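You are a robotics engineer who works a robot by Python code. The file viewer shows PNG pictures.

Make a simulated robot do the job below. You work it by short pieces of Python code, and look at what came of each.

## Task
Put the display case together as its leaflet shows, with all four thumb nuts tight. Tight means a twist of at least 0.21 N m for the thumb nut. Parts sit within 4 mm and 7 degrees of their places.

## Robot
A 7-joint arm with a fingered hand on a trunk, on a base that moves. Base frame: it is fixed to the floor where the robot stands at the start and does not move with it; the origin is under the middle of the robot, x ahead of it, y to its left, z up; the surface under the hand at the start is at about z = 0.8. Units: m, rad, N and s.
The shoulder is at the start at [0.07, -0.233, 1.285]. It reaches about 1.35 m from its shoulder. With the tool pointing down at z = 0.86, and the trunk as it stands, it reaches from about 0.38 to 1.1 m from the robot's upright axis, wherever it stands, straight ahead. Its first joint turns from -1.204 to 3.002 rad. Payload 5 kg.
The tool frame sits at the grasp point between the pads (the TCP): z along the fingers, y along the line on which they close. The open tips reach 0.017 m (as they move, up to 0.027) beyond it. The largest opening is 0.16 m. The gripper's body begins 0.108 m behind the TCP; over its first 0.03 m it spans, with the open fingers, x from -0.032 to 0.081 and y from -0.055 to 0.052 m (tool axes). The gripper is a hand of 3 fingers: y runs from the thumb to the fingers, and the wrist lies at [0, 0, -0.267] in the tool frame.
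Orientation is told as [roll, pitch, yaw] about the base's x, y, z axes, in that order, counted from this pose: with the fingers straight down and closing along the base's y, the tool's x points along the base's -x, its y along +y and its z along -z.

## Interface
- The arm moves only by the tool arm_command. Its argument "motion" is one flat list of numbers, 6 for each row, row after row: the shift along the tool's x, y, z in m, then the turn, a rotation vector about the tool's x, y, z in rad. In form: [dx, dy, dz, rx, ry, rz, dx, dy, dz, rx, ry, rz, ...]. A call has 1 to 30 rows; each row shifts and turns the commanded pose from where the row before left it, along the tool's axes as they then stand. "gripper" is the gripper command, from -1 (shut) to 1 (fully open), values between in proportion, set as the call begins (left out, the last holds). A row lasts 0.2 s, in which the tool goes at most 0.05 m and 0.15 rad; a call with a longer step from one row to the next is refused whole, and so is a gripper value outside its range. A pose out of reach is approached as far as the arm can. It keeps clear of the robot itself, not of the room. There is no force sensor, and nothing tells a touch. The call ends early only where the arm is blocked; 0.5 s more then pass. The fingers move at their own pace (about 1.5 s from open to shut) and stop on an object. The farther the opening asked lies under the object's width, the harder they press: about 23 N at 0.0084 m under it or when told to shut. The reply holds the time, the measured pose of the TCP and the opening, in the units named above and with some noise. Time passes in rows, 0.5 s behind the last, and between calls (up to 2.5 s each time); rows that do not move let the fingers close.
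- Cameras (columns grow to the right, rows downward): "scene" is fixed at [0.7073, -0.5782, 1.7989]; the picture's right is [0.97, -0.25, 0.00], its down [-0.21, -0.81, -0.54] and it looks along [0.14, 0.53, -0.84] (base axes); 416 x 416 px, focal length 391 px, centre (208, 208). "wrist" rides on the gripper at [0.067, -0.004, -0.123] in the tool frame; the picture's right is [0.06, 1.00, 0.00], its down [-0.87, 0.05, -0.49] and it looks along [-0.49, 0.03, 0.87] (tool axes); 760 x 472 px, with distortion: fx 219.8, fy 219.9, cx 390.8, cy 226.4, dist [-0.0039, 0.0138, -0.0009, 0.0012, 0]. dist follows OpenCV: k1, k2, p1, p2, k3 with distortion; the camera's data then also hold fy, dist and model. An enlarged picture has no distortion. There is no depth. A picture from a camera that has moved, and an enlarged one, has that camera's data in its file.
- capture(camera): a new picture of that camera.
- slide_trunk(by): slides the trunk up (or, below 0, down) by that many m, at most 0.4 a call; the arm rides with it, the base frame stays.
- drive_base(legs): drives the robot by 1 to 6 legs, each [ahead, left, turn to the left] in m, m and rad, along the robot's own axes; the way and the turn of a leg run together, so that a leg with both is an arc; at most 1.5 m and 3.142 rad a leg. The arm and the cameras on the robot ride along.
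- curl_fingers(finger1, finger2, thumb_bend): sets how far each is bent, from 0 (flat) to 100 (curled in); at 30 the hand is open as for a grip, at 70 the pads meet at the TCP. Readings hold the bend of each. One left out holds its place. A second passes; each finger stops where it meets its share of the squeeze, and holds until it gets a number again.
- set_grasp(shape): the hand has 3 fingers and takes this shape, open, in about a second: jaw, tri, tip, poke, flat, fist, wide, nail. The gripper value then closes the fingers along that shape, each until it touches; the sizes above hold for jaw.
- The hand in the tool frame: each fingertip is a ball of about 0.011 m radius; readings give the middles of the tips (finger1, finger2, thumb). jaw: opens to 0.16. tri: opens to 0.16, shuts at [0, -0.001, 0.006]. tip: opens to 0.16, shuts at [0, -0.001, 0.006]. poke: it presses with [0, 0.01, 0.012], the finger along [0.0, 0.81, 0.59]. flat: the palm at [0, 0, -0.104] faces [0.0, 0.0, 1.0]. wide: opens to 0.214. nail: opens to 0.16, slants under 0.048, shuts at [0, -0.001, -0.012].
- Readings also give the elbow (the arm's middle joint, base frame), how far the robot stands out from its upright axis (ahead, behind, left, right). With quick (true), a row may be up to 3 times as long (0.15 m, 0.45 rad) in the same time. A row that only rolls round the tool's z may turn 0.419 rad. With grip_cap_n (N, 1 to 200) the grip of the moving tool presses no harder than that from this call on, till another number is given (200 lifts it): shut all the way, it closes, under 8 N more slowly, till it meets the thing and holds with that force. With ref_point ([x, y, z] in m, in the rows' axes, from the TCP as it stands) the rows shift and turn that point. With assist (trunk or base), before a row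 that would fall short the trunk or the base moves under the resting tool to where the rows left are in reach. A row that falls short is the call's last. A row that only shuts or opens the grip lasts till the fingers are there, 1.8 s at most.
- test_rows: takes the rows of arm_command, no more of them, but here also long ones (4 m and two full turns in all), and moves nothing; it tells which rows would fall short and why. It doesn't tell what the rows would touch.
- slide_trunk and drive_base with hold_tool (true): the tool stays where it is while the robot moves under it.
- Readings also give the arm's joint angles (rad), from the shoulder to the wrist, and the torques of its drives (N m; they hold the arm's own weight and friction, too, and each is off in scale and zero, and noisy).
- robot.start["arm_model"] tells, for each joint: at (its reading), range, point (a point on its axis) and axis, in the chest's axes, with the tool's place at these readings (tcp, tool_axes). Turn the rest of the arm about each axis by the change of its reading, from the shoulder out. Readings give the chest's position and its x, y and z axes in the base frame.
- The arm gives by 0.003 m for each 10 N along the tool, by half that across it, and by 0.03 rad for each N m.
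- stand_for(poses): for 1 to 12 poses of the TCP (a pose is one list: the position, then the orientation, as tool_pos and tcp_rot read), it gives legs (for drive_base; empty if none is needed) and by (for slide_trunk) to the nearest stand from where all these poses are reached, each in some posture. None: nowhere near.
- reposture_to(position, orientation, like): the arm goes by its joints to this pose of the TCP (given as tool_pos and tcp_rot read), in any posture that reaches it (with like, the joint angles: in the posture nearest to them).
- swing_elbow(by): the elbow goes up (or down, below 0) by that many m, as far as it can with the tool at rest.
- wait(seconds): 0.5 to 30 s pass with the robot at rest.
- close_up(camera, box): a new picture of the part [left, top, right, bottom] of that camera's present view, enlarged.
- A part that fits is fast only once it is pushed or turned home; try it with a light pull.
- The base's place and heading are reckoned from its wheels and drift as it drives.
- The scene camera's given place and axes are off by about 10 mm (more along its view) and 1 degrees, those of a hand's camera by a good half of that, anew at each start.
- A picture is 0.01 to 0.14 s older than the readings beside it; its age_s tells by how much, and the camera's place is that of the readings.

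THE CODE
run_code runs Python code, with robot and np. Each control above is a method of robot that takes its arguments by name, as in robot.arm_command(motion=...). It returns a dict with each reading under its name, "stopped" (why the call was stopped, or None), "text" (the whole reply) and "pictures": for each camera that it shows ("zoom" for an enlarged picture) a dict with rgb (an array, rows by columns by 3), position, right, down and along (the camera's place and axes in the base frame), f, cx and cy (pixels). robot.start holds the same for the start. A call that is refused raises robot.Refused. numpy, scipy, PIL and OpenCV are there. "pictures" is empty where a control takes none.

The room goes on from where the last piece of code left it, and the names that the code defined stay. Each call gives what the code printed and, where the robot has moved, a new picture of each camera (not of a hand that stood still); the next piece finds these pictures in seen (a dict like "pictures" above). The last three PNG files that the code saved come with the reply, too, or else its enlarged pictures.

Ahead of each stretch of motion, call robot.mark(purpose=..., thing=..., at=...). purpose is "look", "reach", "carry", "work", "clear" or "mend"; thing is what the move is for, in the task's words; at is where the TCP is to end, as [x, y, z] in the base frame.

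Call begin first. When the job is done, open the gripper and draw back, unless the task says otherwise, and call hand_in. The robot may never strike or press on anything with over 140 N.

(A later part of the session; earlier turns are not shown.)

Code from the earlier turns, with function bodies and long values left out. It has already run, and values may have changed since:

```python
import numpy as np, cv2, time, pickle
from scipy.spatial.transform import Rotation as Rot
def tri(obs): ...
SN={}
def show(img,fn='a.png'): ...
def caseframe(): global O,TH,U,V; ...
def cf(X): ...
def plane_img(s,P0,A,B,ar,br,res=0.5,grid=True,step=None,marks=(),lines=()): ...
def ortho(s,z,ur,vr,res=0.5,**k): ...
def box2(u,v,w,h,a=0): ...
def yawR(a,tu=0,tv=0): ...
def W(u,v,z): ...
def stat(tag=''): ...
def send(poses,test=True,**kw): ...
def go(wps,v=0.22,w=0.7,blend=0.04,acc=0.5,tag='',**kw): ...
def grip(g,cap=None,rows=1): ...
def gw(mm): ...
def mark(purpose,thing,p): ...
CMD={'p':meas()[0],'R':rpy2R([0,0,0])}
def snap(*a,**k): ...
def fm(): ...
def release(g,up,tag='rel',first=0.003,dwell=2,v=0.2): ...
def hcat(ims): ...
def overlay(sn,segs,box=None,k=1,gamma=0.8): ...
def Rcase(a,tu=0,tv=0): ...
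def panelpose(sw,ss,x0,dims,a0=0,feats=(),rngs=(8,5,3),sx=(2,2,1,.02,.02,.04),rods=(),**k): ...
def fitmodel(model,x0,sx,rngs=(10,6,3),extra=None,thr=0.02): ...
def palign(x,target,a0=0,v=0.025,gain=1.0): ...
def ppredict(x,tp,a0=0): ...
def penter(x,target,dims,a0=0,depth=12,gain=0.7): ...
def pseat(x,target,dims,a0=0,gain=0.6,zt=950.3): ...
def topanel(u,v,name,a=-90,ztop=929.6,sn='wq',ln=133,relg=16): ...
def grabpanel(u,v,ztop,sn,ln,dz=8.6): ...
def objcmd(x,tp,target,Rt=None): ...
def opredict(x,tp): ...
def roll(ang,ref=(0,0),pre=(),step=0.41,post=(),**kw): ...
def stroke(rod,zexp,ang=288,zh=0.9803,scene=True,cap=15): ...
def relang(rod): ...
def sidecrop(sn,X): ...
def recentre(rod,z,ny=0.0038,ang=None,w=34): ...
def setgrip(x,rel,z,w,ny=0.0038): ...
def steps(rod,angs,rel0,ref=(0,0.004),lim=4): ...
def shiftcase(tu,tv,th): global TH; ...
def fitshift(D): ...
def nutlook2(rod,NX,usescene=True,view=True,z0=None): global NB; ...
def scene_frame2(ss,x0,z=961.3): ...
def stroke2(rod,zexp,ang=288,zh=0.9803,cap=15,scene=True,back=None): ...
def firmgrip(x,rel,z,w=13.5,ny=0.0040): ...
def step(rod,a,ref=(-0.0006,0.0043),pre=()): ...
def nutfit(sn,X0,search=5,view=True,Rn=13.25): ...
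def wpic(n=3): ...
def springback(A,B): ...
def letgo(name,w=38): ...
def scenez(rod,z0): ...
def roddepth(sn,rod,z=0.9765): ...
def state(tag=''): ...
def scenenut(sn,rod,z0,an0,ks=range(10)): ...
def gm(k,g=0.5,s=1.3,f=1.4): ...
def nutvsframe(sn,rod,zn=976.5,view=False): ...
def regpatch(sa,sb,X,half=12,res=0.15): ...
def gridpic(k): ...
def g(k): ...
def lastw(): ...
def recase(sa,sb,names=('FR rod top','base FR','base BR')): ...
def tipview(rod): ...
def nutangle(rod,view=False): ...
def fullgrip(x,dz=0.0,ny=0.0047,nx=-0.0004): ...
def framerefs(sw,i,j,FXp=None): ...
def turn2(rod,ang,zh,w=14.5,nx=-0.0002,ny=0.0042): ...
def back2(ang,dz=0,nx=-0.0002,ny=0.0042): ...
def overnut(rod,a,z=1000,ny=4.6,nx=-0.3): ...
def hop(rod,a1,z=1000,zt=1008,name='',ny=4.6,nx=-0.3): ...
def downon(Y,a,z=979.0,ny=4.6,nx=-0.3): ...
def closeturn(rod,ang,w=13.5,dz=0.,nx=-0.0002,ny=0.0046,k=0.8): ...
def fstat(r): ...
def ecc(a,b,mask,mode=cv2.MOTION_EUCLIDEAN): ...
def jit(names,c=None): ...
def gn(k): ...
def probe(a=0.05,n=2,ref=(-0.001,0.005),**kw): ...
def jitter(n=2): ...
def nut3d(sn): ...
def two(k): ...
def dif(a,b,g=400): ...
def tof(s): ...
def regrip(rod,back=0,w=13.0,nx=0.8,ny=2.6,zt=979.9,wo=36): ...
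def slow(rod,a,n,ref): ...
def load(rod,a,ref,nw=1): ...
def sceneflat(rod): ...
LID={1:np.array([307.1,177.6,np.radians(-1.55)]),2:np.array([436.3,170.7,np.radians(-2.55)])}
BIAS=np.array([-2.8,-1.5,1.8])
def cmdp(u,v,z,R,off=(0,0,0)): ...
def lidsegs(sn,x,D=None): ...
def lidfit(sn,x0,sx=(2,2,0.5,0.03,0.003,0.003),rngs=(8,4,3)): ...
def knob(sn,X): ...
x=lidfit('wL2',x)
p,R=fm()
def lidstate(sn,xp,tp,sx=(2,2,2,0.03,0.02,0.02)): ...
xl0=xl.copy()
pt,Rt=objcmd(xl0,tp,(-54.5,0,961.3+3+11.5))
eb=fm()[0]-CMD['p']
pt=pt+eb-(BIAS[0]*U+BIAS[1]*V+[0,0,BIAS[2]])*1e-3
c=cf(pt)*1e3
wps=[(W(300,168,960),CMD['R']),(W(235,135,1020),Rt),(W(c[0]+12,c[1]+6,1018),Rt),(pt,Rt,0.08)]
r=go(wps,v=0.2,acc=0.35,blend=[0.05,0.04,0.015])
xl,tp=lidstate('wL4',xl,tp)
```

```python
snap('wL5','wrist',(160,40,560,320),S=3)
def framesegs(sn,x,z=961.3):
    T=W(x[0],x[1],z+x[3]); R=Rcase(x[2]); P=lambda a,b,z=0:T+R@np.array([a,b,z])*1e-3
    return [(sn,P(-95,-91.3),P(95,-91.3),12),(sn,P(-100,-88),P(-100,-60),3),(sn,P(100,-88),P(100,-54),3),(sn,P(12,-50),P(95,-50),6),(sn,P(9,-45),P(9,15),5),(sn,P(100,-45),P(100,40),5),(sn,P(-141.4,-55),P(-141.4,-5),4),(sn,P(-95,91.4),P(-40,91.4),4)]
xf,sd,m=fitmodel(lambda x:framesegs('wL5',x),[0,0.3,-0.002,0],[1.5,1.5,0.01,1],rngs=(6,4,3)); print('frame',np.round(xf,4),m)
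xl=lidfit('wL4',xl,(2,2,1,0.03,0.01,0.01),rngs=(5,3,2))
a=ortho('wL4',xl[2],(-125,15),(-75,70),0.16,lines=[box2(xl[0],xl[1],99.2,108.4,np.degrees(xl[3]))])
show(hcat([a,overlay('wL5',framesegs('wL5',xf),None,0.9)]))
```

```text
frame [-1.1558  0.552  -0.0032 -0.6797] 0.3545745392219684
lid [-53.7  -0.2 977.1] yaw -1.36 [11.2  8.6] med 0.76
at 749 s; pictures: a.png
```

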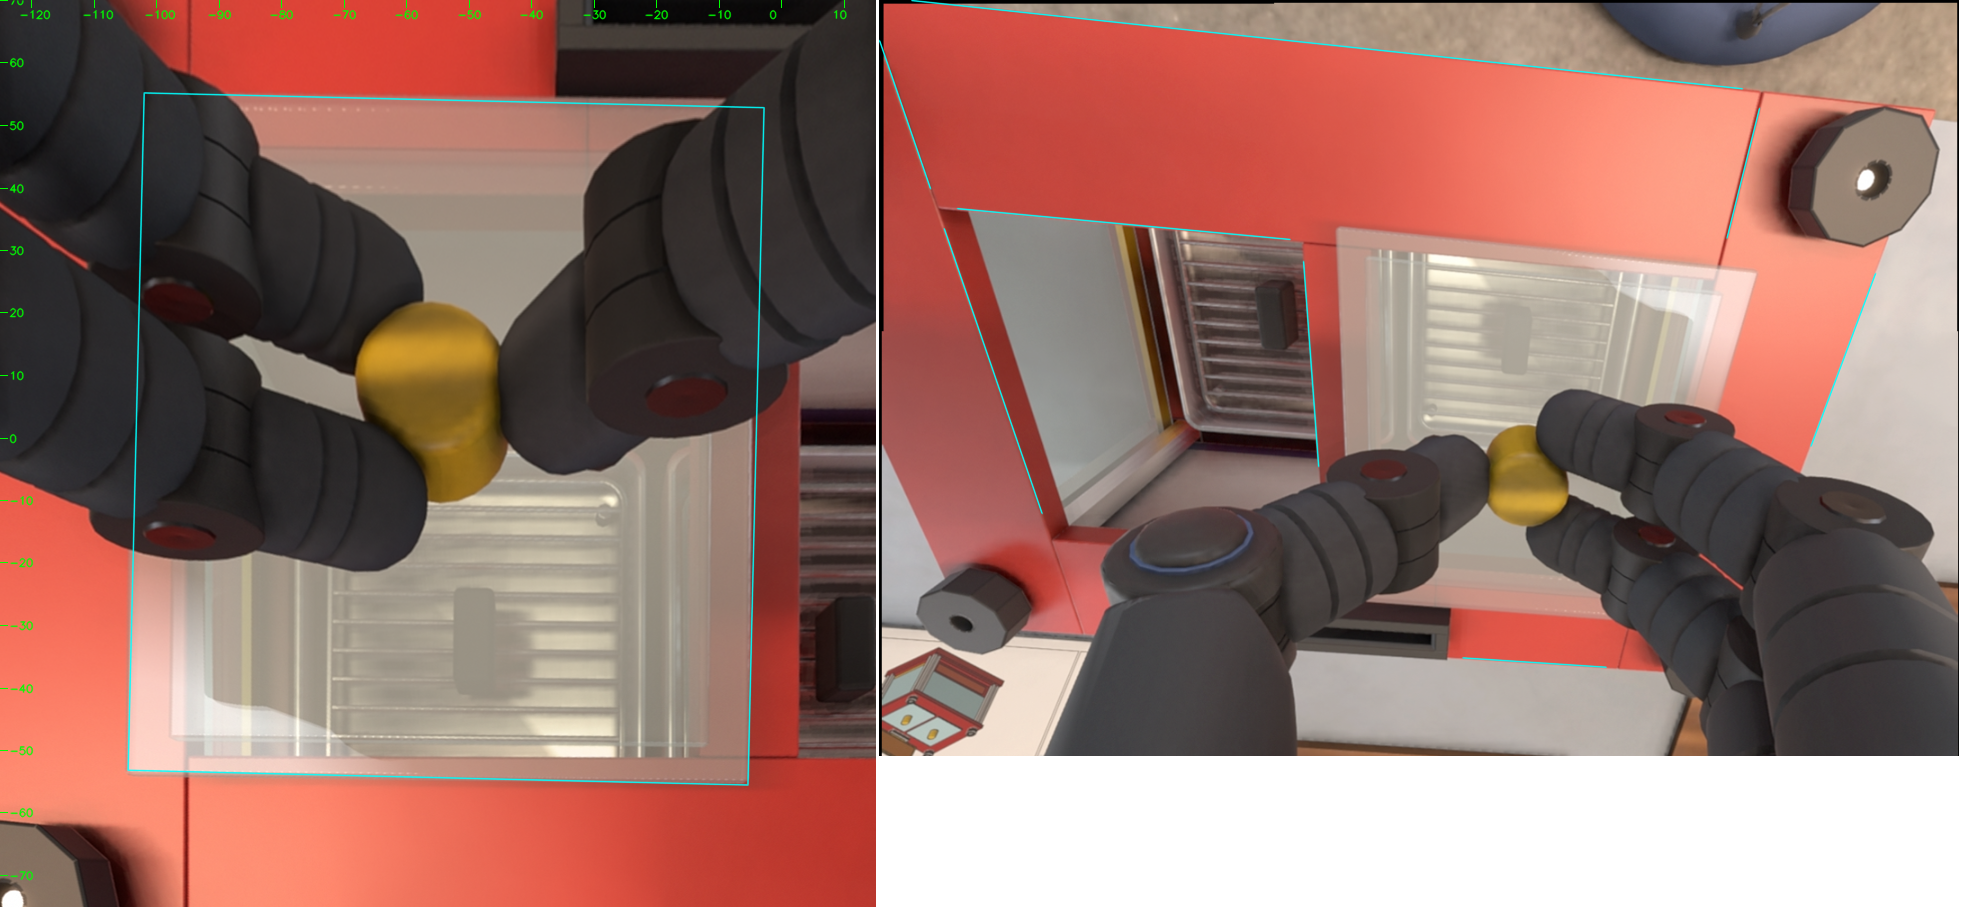

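```python
def setdown(du,dv,yaw,dz,about,first=4):
    dR=Rot.from_rotvec([0,0,np.radians(yaw)]).as_matrix(); pm=fm()[0]
    p=CMD['p']+(du*U+dv*V)*1e-3+(dR-np.eye(3))@(pm-about); R1=dR@CMD['R']
    return go([(p-[0,0,first*1e-3],R1),(p+[0,0,dz*1e-3],R1)],v=0.03,w=0.3,acc=0.2,blend=0.001)
r=setdown(-1.9,0.7,1.0,-14.0,W(*xl[:3])); fstat(r)
xl,tp=lidstate('wL6',xl,tp); snap('wL7','wrist',(160,40,560,320),S=3)
xf,sd,m=fitmodel(lambda x:framesegs('wL7',x),xf,[1.5,1.5,0.01,1],rngs=(6,4,3)); print('frame',np.round(xf,4),m)
show(overlay('wL6',lidsegs('wL6',xl),(200,60,1040,860),1.2))
```

```text
t750.6 tcp [-50.9   1.6 981.8] a 1.98 zdir(u,v) [-2.  -0.1] | err [-1.8 -1.5  2.4] [-4.2  3.8  3. ] | w 11.1 q [ 2.01  0.43 -1.96  2.2  -1.18  0.2   1.25]
t750.6 w 11.1 [69.0, 69.0, 68.0] [[14.9, 13.4, 5.4], [-13.9, 13.4, 5.4], [0.3, -14.1, 3.8]] j7 1.248 -0.21 z 981.8
lid [-54.4   0.5 963.9] yaw -0.47 [17.8  0.8] med 0.84
  predicted [-54.1   0.6 963.8] yaw -0.55 [14.5  8.3] | centre in tool [ 0.8  4.2 18.4]
frame [-0.436  -0.0741 -0.0055 -0.0833] 0.4266769684291854
at 751 s; pictures: scene, wrist, a.png
```

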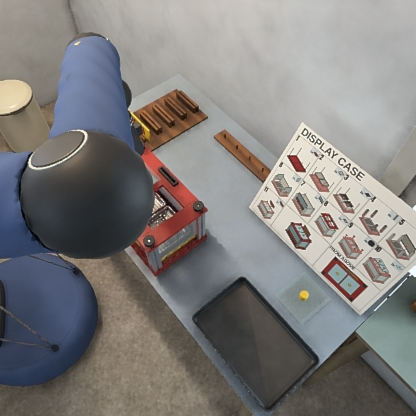

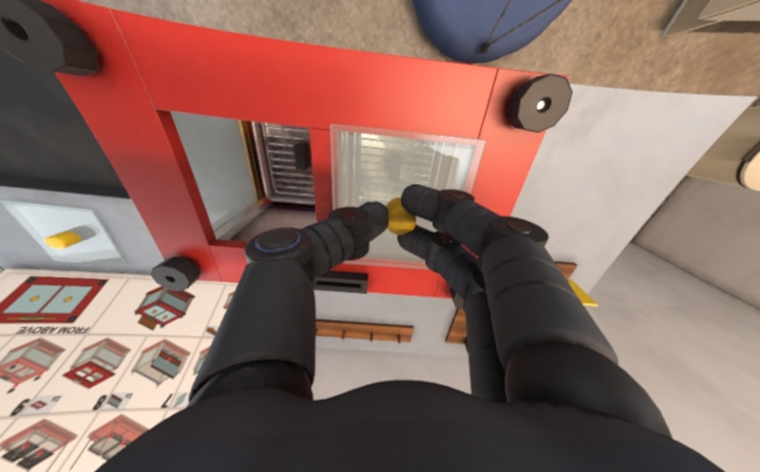

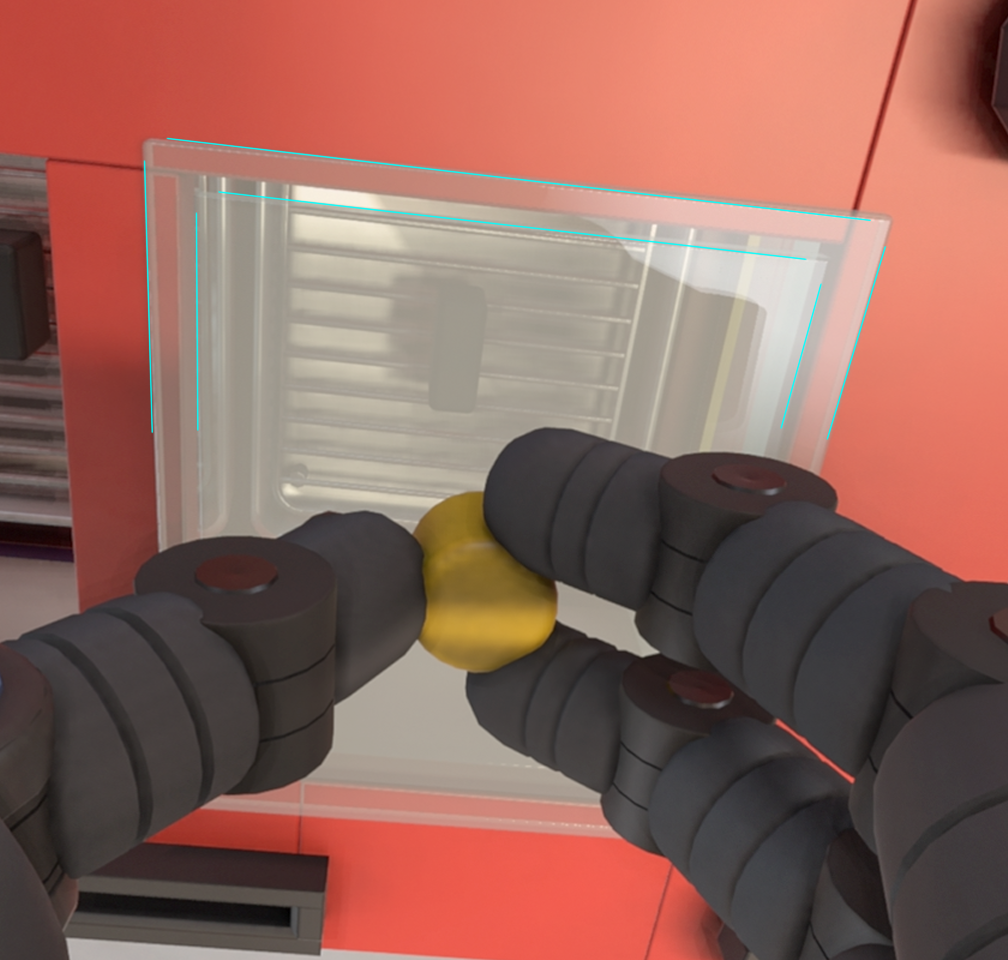

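```python
mark('clear','first lid',CMD['p']+[0,0,0.03])
p0=CMD['p'].copy()
r=send([(p0,CMD['R'])]*2+[(p0+[0,0,0.004],CMD['R'])],gripper=gw(36),grip_cap_n=200); stat('open')
snap('wL8','wrist',(250,80,540,330),S=4); x=lidfit('wL8',xl,(2,2,1,0.03,0.01,0.01))
BIAS[:]=[-4.8,1.0,3.2]
u,v,y=LID[2]; R1=yawR(np.degrees(y)); g2=cmdp(u-0.5,v-0.3,827.0,R1,(0.3,3.3,0))
mark('reach','second lid',g2)
wps=[(np.r_[p0[:2],1.012],CMD['R'],0.15),(W(240,100,1010),yawR(0)),(g2+[0,0,0.06],R1),(g2+[0,0,0.018],R1,0.15),(g2,R1,0.06)]
r=go(wps,v=0.24,w=0.7,blend=[0.008,0.08,0.04,0.004])
snap('wM1','wrist',(250,80,540,330),S=4); x=lidfit('wM1',[u,v,808.4,y,0,0]); p,R=fm()
kt=R.T@(W(x[0],x[1],826)-p); print('knob in tool',np.round(kt*1e3,1))
Y,im=knob('wM1',W(x[0],x[1],825.5)); print(cf(Y)*1e3,np.round(R.T@(Y-p)*1e3,1))
snap('sM1','scene',(80,140,218,278))
show(hcat([overlay('wM1',lidsegs('wM1',x),(250,130,980,760),1.3),SN['sM1']['img']]))
```

```text
open t752.5 tcp [-51.    1.3 984.2] a 1.98 zdir(u,v) [-2.  -0.1] | err [-1.8 -1.8  0.8] [-4.2  3.8  3. ] | w 35.1 q [ 2.01  0.43 -1.96  2.2  -1.18  0.21  1.25]
lid [-53.9   1.1 963.7] yaw -0.51 [18.3 -2.5] med 0.77
 t756.2 tcp [441.5 169.9 828. ] a -2.03 zdir(u,v) [ 2.  -1.1] | err [-2.4  0.4  4.2] [-1.1 -2.   9.1] | w 37.4 q [ 1.73  0.58 -2.17  1.15 -1.15  0.32  0.18]
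lid [436.3 169.8 808.8] yaw -2.50 [0.2 0.6] med 0.36
knob in tool [0.2 5.6 1.6]
[435.6623 170.7576 825.5   ] [-0.7  6.3  2. ]
at 756 s; pictures: scene, wrist, a.png
```

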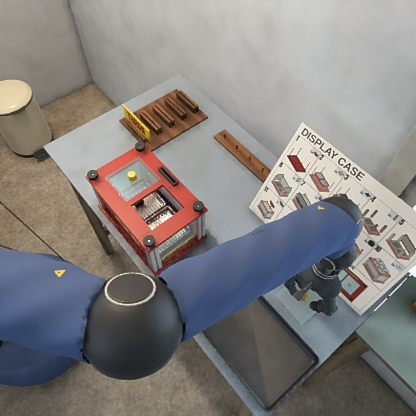

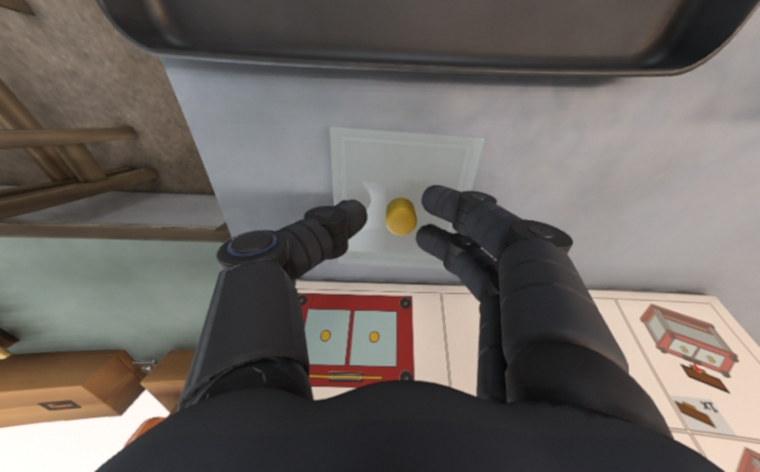

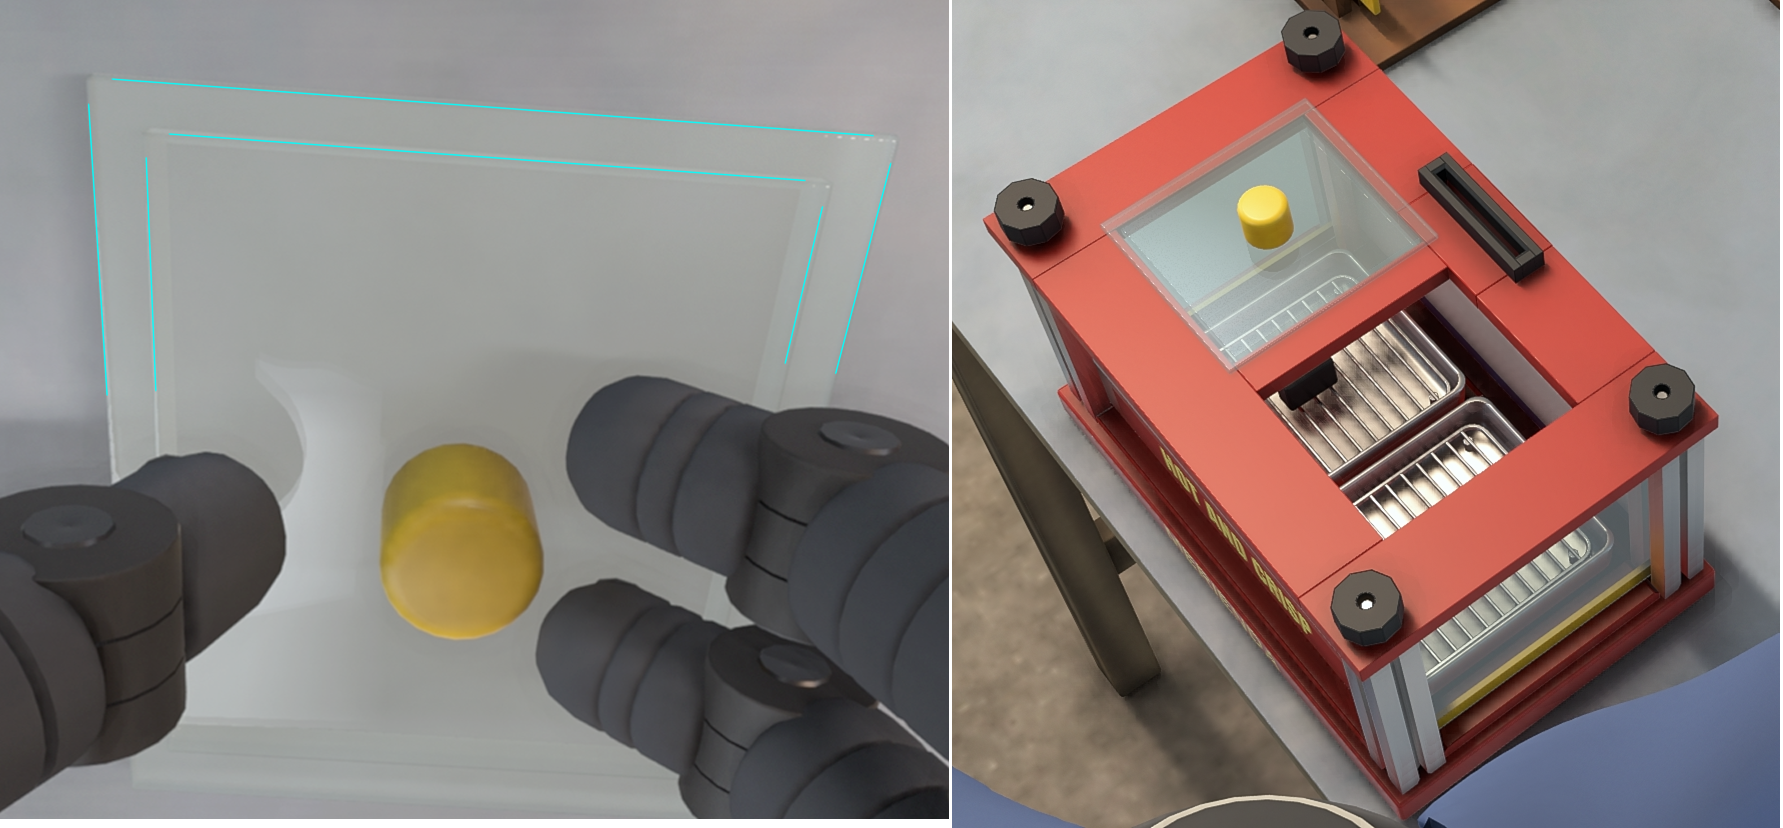

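```python
r=roll(0,(0,0),pre=[(-0.0002,0.0024,0.0009,0,0,0)]+[(0,)*6]*4,gripper=gw(8.5),grip_cap_n=9); fstat(r)
snap('wM2','wrist',(250,80,540,330),S=4); xl=lidfit('wM2',x); tp=fm(); p,R=tp; print('knob in tool',np.round(R.T@(W(xl[0],xl[1],826)-p)*1e3,1))
assert 0.011<r['gripper_width']<0.017
mark('carry','second lid',W(58,0,983))
r=go([(CMD['p']+[0,0,0.022],None)],v=0.08,acc=0.25); fstat(r)
xl,tp=lidstate('wM3',xl,tp); show(overlay('wM3',lidsegs('wM3',xl),(250,130,980,760),1.3))
```

```text
roll t757.4 tcp [439.  171.7 825.3] a -2.03 zdir(u,v) [4.  0.9] | err [-2.5  1.9  2.4] [ 0.8 -4.   9.1] | w 17.1 q [ 1.73  0.58 -2.17  1.15 -1.15  0.31  0.18]
   tq [56.21, -4.1, 19.9, -10.35, -0.55, 0.01, -0.3] [[15.0, 15.8, 5.3], [-15.2, 16.2, 4.7], [0.4, -16.5, 2.6]]
t757.4 w 17.1 [68.0, 68.0, 66.0] [[15.0, 15.8, 5.3], [-15.2, 16.2, 4.7], [0.4, -16.5, 2.6]] j7 0.185 -0.3 z 825.3
lid [435.6 170.3 808.6] yaw -2.52 [0.1 0. ] med 0.43
knob in tool [ 1.1  3.5 -0.1]
Traceback (most recent call last):
  File "code309", line 3, in <module>
    assert 0.011<r['gripper_width']<0.017
           ^^^^^^^^^^^^^^^^^^^^^^^^^^^^^^
AssertionError
at 757 s; pictures: scene, wrist, 2987_zoom.png, 2988_zoom.png, 2989_zoom.png
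```

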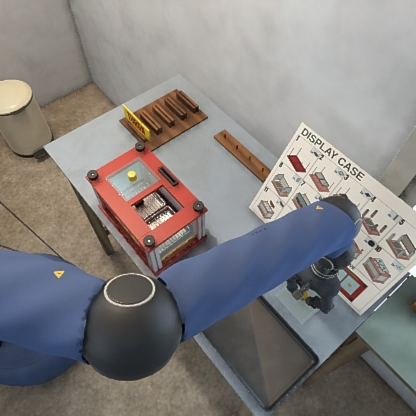

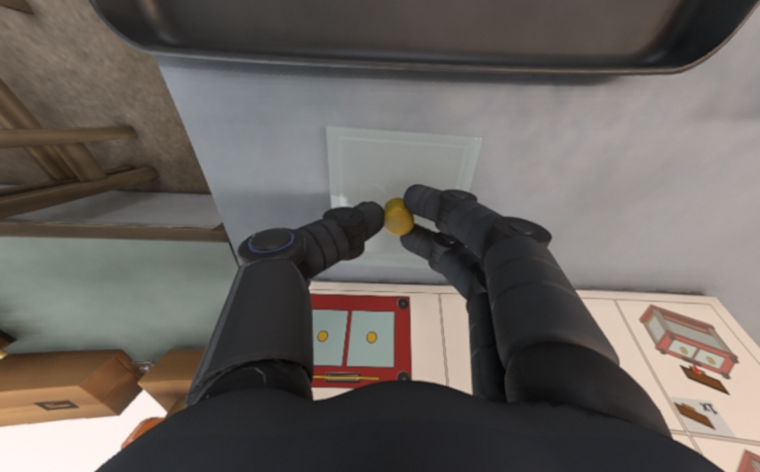

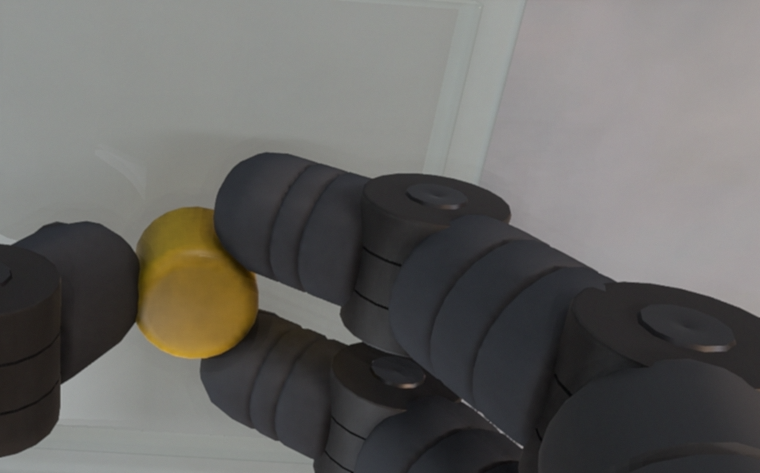

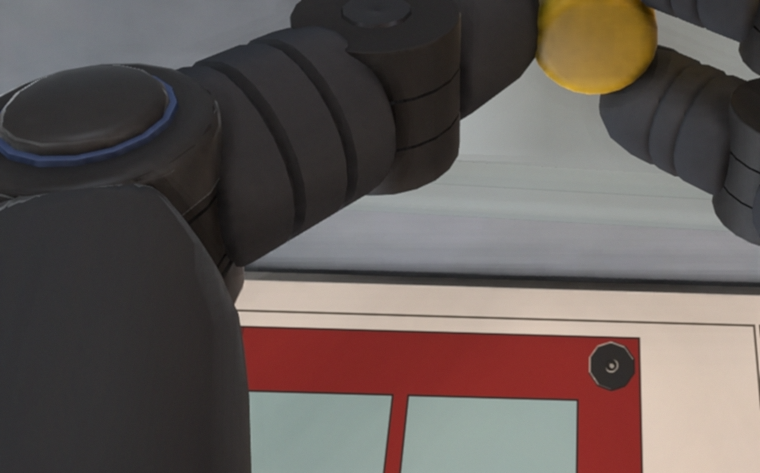

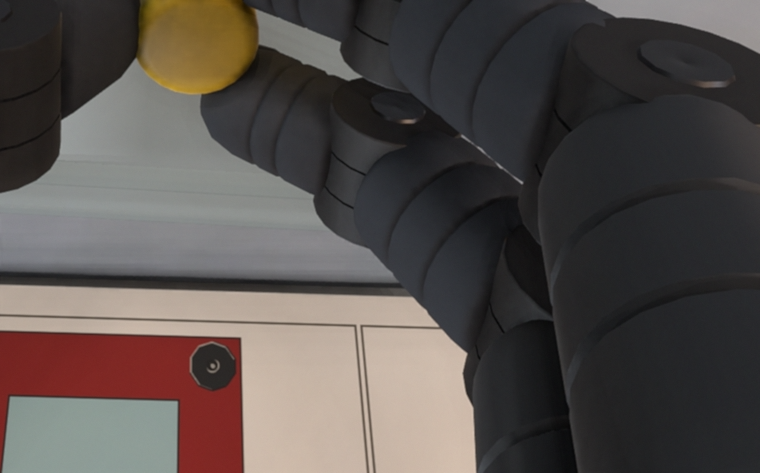

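```python
mark('carry','second lid',W(58,0,983))
r=go([(CMD['p']+[0,0,0.022],None)],v=0.08,acc=0.25); fstat(r)
xl,tp=lidstate('wM3',xl,tp); show(overlay('wM3',lidsegs('wM3',xl),(250,130,980,760),1.3))
```

```text
t759.2 tcp [437.9 170.6 848.5] a -2.03 zdir(u,v) [ 2.  -1.1] | err [-3.7  0.7  3.6] [-1.1 -2.   9.1] | w 16.9 q [ 1.75  0.59 -2.16  1.17 -1.17  0.32  0.18]
t759.2 w 16.9 [68.0, 68.0, 66.0] [[15.0, 15.8, 5.3], [-15.2, 16.2, 4.7], [0.4, -16.5, 2.6]] j7 0.185 -0.27 z 848.5
lid [434.4 169.3 829.5] yaw -2.81 [ 5.5 17.6] med 0.72
  predicted [434.4 168.9 830.9] yaw -2.60 [2.3 3. ] | centre in tool [ 0.7  3.6 18.8]
at 759 s; pictures: scene, wrist, a.png
```

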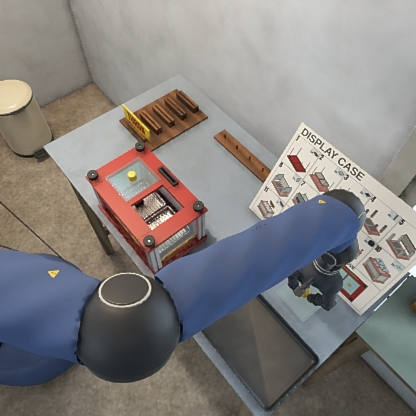

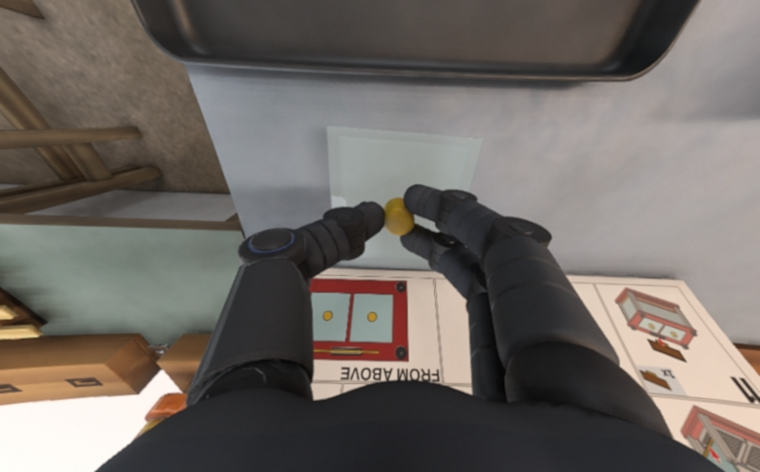

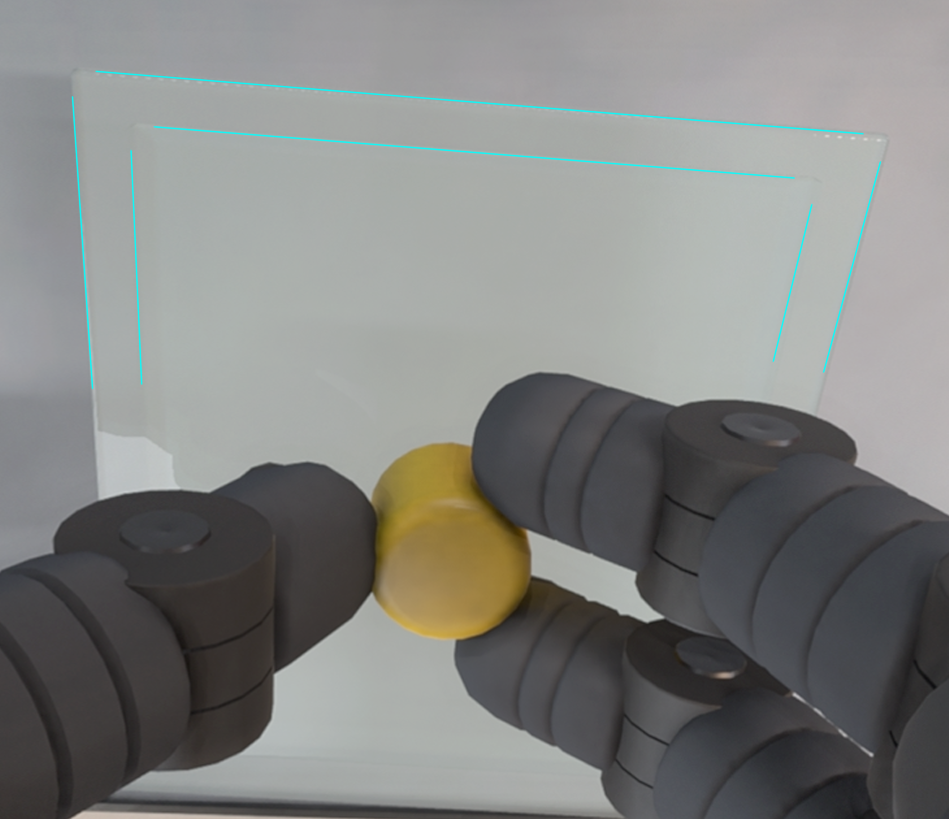

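```python
BIAS[:]=[-2.6,-1.6,2.5]
xl0=xl.copy(); xl0[4:]=[0.002,0.002]
pt,Rt=objcmd(xl0,tp,(54.3,0.2,961.3+3+12)); 
eb=fm()[0]-CMD['p']; pt=pt+eb-(BIAS[0]*U+BIAS[1]*V+[0,0,BIAS[2]])*1e-3
c=cf(pt)*1e3; print(c)
wps=[(W(415,155,930),CMD['R']),(W(250,70,1019),Rt),(W(c[0]+6,c[1]+2,1017),Rt),(pt,Rt,0.08)]
r=go(wps,v=0.2,acc=0.35,blend=[0.06,0.04,0.01]); fstat(r)
xl,tp=lidstate('wM4',xl,tp)
snap('wM5','wrist',(230,40,680,320),S=3)
def framesegs2(sn,x,z=961.3):
    T=W(x[0],x[1],z+x[3]); R=Rcase(x[2]); P=lambda a,b,z=0:T+R@np.array([a,b,z])*1e-3
    return [(sn,P(-95,-91.3),P(95,-91.3),12),(sn,P(-100,-88),P(-100,-60),3),(sn,P(100,-88),P(100,-62),3),(sn,P(141.4,-50),P(141.4,-15),4),(sn,P(-141.4,-55),P(-141.4,-25),3),(sn,P(40,91.4),P(90,91.4),4)]
xf,sd,m=fitmodel(lambda x:framesegs2('wM5',x),[0,0.3,-0.003,0],[1.5,1.5,0.01,1],rngs=(6,4,3)); print('frame',np.round(xf,4),m)
a=ortho('wM4',xl[2],(-15,125),(-75,70),0.18,lines=[box2(xl[0],xl[1],99.2,108.4,np.degrees(xl[3]))])
show(hcat([a,overlay('wM5',framesegs2('wM5',xf),None,0.8)]))
```

```text
[ 60.4677   2.5768 992.6008]
 t763.5 tcp [ 57.3   2.8 995.2] a 0.55 zdir(u,v) [ 4. -1.] | err [-3.1  0.2  2.6] [-3.1 -2.1  5.1] | w 15.3 q [ 2.06  0.59 -2.03  2.15 -1.21  0.23  1.05]
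t763.5 w 15.3 [68.0, 68.0, 67.0] [[15.0, 15.8, 5.3], [-15.2, 16.2, 4.7], [0.1, -16.4, 3.9]] j7 1.054 -0.37 z 995.2
lid [ 53.1   1.5 977.3] yaw -0.87 [6.3 8.5] med 0.40
  predicted [ 53.8   1.7 976.6] yaw -0.21 [ 2.8 16.6] | centre in tool [ 1.   4.4 18.1]
frame [-1.1503  0.3752 -0.0035 -0.3739] 0.19072179506982725
at 764 s; pictures: scene, wrist, a.png
```

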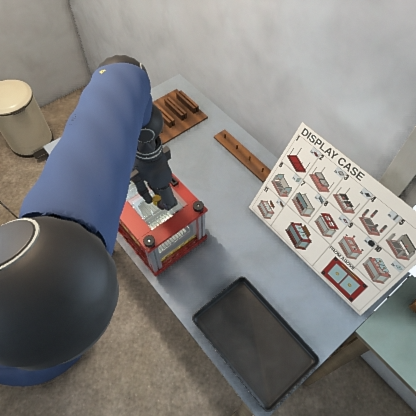

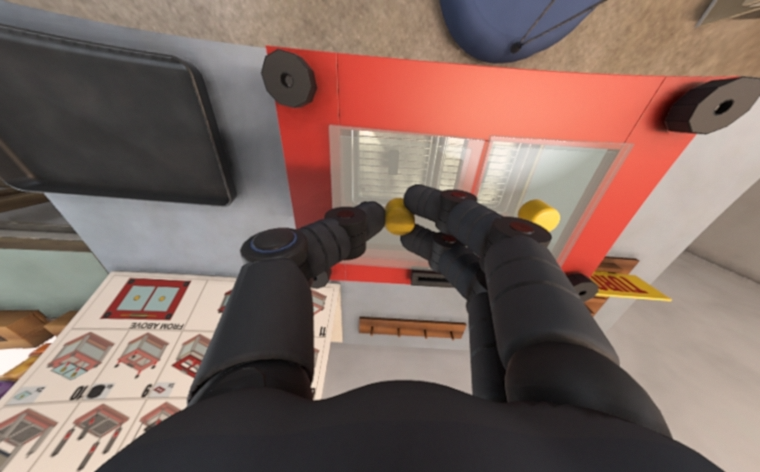

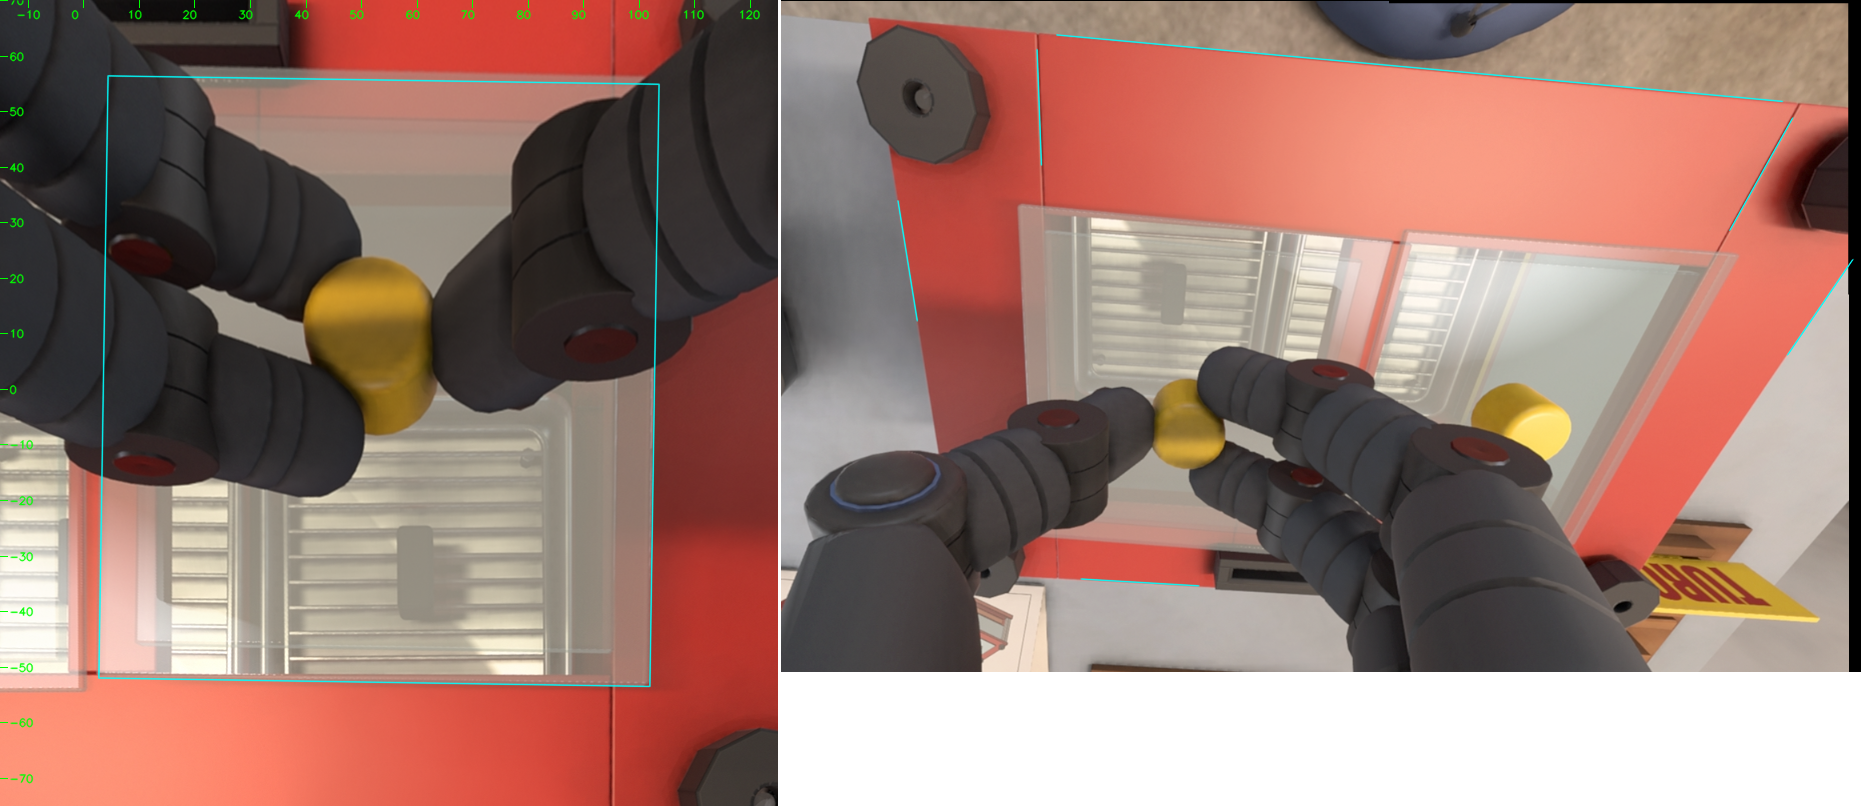

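```python
r=setdown(0.2,-1.8,0.65,-13.9,W(*xl[:3])); fstat(r)
xl,tp=lidstate('wM6',xl,tp); snap('wM7','wrist',(230,40,680,320),S=3)
xf,sd,m=fitmodel(lambda x:framesegs2('wM7',x),xf,[1.5,1.5,0.01,1],rngs=(6,4,3)); print('frame',np.round(xf,4),m)
snap('sM6','scene',(100,150,218,268))
show(hcat([overlay('wM6',lidsegs('wM6',xl),(200,60,1040,860),1.1),SN['sM6']['img']]))
```

```text
t764.7 tcp [ 59.   -0.1 981.8] a 1.41 zdir(u,v) [ 2. -1.] | err [-1.6 -1.   3.1] [-3.1 -0.2  8.7] | w 14.3 q [ 2.05  0.59 -2.05  2.16 -1.19  0.21  1.04]
t764.7 w 14.3 [69.0, 69.0, 67.0] [[14.5, 14.1, 5.7], [-15.7, 14.5, 3.5], [0.4, -15.1, 3.8]] j7 1.037 -0.42 z 981.8
lid [ 55.1  -1.9 963.2] yaw -0.04 [11.7 14.1] med 0.53
  predicted [ 54.9  -1.8 963.8] yaw 0.11 [8.8 8.4] | centre in tool [ 1.1  4.3 18.7]
frame [-0.613  -0.3314 -0.0036 -0.2964] 0.14985538505994378
at 765 s; pictures: scene, wrist, a.png
```

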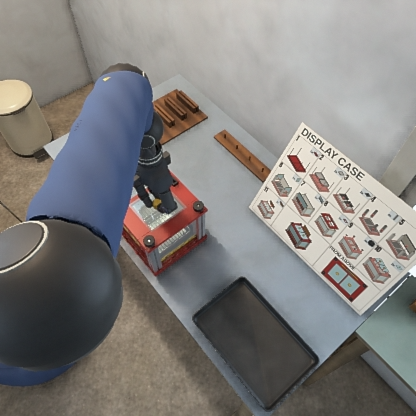

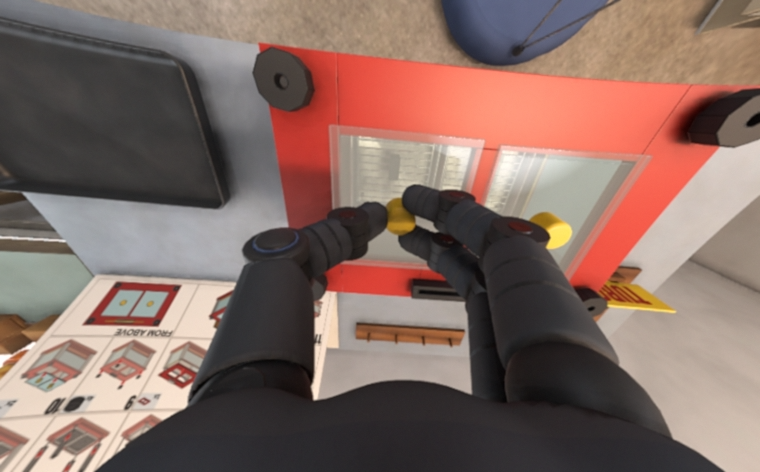

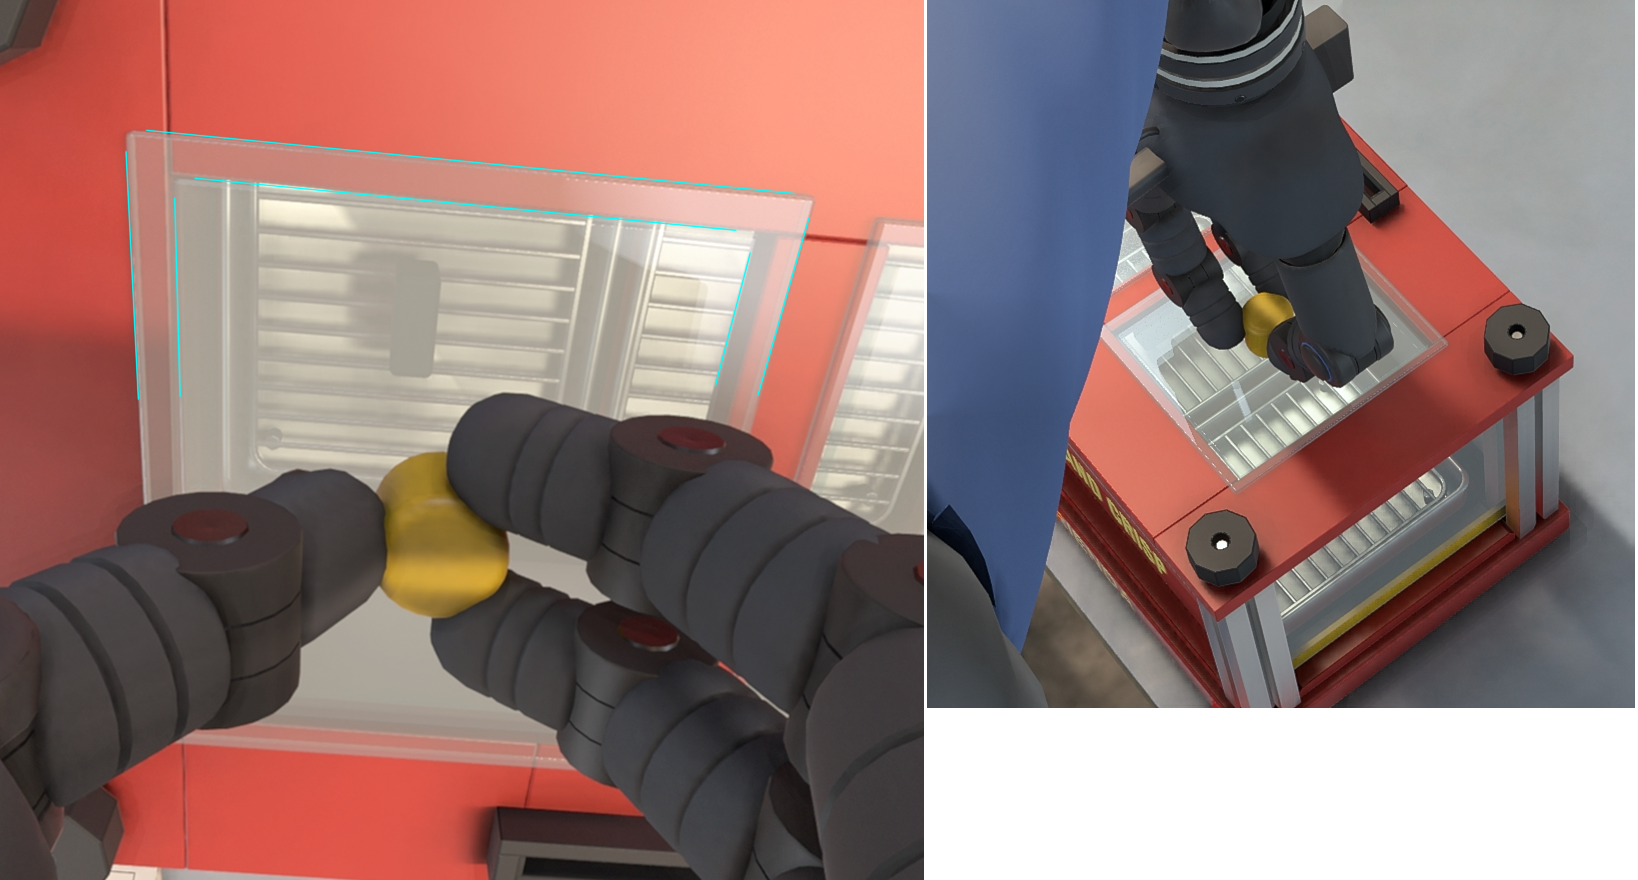

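```python
import inspect
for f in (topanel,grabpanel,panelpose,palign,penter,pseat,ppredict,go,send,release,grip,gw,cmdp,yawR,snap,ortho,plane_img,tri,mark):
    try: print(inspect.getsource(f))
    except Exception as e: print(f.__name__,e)
stat()
```

```text
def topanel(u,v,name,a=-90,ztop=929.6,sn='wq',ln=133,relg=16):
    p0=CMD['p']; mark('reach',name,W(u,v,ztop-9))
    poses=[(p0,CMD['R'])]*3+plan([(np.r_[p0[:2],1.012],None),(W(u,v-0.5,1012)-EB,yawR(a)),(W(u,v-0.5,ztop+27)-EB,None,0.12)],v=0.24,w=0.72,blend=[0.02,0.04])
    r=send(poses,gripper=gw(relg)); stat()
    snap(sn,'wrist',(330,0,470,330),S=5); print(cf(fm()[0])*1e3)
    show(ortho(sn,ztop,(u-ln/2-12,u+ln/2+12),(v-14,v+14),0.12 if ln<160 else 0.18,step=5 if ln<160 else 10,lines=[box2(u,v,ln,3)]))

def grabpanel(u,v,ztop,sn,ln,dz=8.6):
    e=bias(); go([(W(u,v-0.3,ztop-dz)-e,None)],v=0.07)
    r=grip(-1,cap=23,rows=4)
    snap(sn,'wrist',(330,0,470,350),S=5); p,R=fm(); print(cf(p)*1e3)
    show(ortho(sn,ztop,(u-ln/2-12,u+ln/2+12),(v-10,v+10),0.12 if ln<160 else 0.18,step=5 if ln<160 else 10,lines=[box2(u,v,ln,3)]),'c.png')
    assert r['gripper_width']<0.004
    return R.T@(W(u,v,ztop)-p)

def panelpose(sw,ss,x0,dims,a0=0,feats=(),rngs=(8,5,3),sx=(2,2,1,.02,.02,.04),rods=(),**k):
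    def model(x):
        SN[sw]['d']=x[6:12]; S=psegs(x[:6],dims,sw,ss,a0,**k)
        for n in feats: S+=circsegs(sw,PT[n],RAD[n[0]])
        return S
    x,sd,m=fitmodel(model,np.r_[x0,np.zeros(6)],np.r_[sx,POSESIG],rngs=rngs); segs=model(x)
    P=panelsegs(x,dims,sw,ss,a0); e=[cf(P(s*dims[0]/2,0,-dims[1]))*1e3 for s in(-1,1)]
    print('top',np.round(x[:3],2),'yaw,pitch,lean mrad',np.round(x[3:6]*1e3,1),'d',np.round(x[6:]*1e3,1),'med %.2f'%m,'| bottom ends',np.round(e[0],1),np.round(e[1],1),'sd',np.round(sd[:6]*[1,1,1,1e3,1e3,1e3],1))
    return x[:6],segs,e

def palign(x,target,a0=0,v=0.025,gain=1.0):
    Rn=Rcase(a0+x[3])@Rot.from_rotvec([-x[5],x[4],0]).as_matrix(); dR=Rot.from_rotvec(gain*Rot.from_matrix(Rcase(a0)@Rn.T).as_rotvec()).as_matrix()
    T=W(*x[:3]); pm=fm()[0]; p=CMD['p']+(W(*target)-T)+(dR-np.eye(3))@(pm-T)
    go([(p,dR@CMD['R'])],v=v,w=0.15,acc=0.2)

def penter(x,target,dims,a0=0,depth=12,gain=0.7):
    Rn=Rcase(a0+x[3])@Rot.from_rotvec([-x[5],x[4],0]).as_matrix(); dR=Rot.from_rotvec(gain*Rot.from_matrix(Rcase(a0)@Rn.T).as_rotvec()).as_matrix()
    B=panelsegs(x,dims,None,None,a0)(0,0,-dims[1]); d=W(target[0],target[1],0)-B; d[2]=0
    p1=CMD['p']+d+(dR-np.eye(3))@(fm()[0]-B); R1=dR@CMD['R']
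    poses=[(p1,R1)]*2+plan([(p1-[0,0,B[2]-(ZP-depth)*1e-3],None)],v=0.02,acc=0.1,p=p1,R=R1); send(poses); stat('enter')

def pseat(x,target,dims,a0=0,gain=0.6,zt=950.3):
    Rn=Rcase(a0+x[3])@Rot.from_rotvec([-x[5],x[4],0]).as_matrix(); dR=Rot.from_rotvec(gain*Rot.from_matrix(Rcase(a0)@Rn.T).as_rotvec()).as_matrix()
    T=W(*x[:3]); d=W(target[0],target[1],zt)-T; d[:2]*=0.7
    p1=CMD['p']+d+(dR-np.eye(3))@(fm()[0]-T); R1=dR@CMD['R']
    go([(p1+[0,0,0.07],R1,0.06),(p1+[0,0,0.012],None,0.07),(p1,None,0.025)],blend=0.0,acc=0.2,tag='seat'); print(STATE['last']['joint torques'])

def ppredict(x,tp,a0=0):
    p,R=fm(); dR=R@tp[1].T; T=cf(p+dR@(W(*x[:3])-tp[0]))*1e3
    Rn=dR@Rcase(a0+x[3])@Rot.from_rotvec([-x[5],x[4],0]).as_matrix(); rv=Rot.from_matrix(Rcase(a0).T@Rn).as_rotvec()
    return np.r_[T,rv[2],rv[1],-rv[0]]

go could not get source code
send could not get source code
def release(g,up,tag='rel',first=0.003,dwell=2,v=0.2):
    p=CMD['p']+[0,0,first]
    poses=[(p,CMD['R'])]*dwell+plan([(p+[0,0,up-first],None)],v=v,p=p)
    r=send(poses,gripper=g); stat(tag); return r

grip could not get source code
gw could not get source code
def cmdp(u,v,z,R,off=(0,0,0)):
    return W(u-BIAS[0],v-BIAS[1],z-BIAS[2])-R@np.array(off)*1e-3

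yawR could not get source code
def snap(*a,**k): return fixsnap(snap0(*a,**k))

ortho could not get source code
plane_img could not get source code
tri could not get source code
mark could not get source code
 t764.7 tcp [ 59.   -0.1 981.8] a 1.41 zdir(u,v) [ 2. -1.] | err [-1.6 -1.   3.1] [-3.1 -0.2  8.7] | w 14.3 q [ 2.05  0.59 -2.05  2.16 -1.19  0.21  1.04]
at 765 s; pictures: none, as the robot has not moved
```

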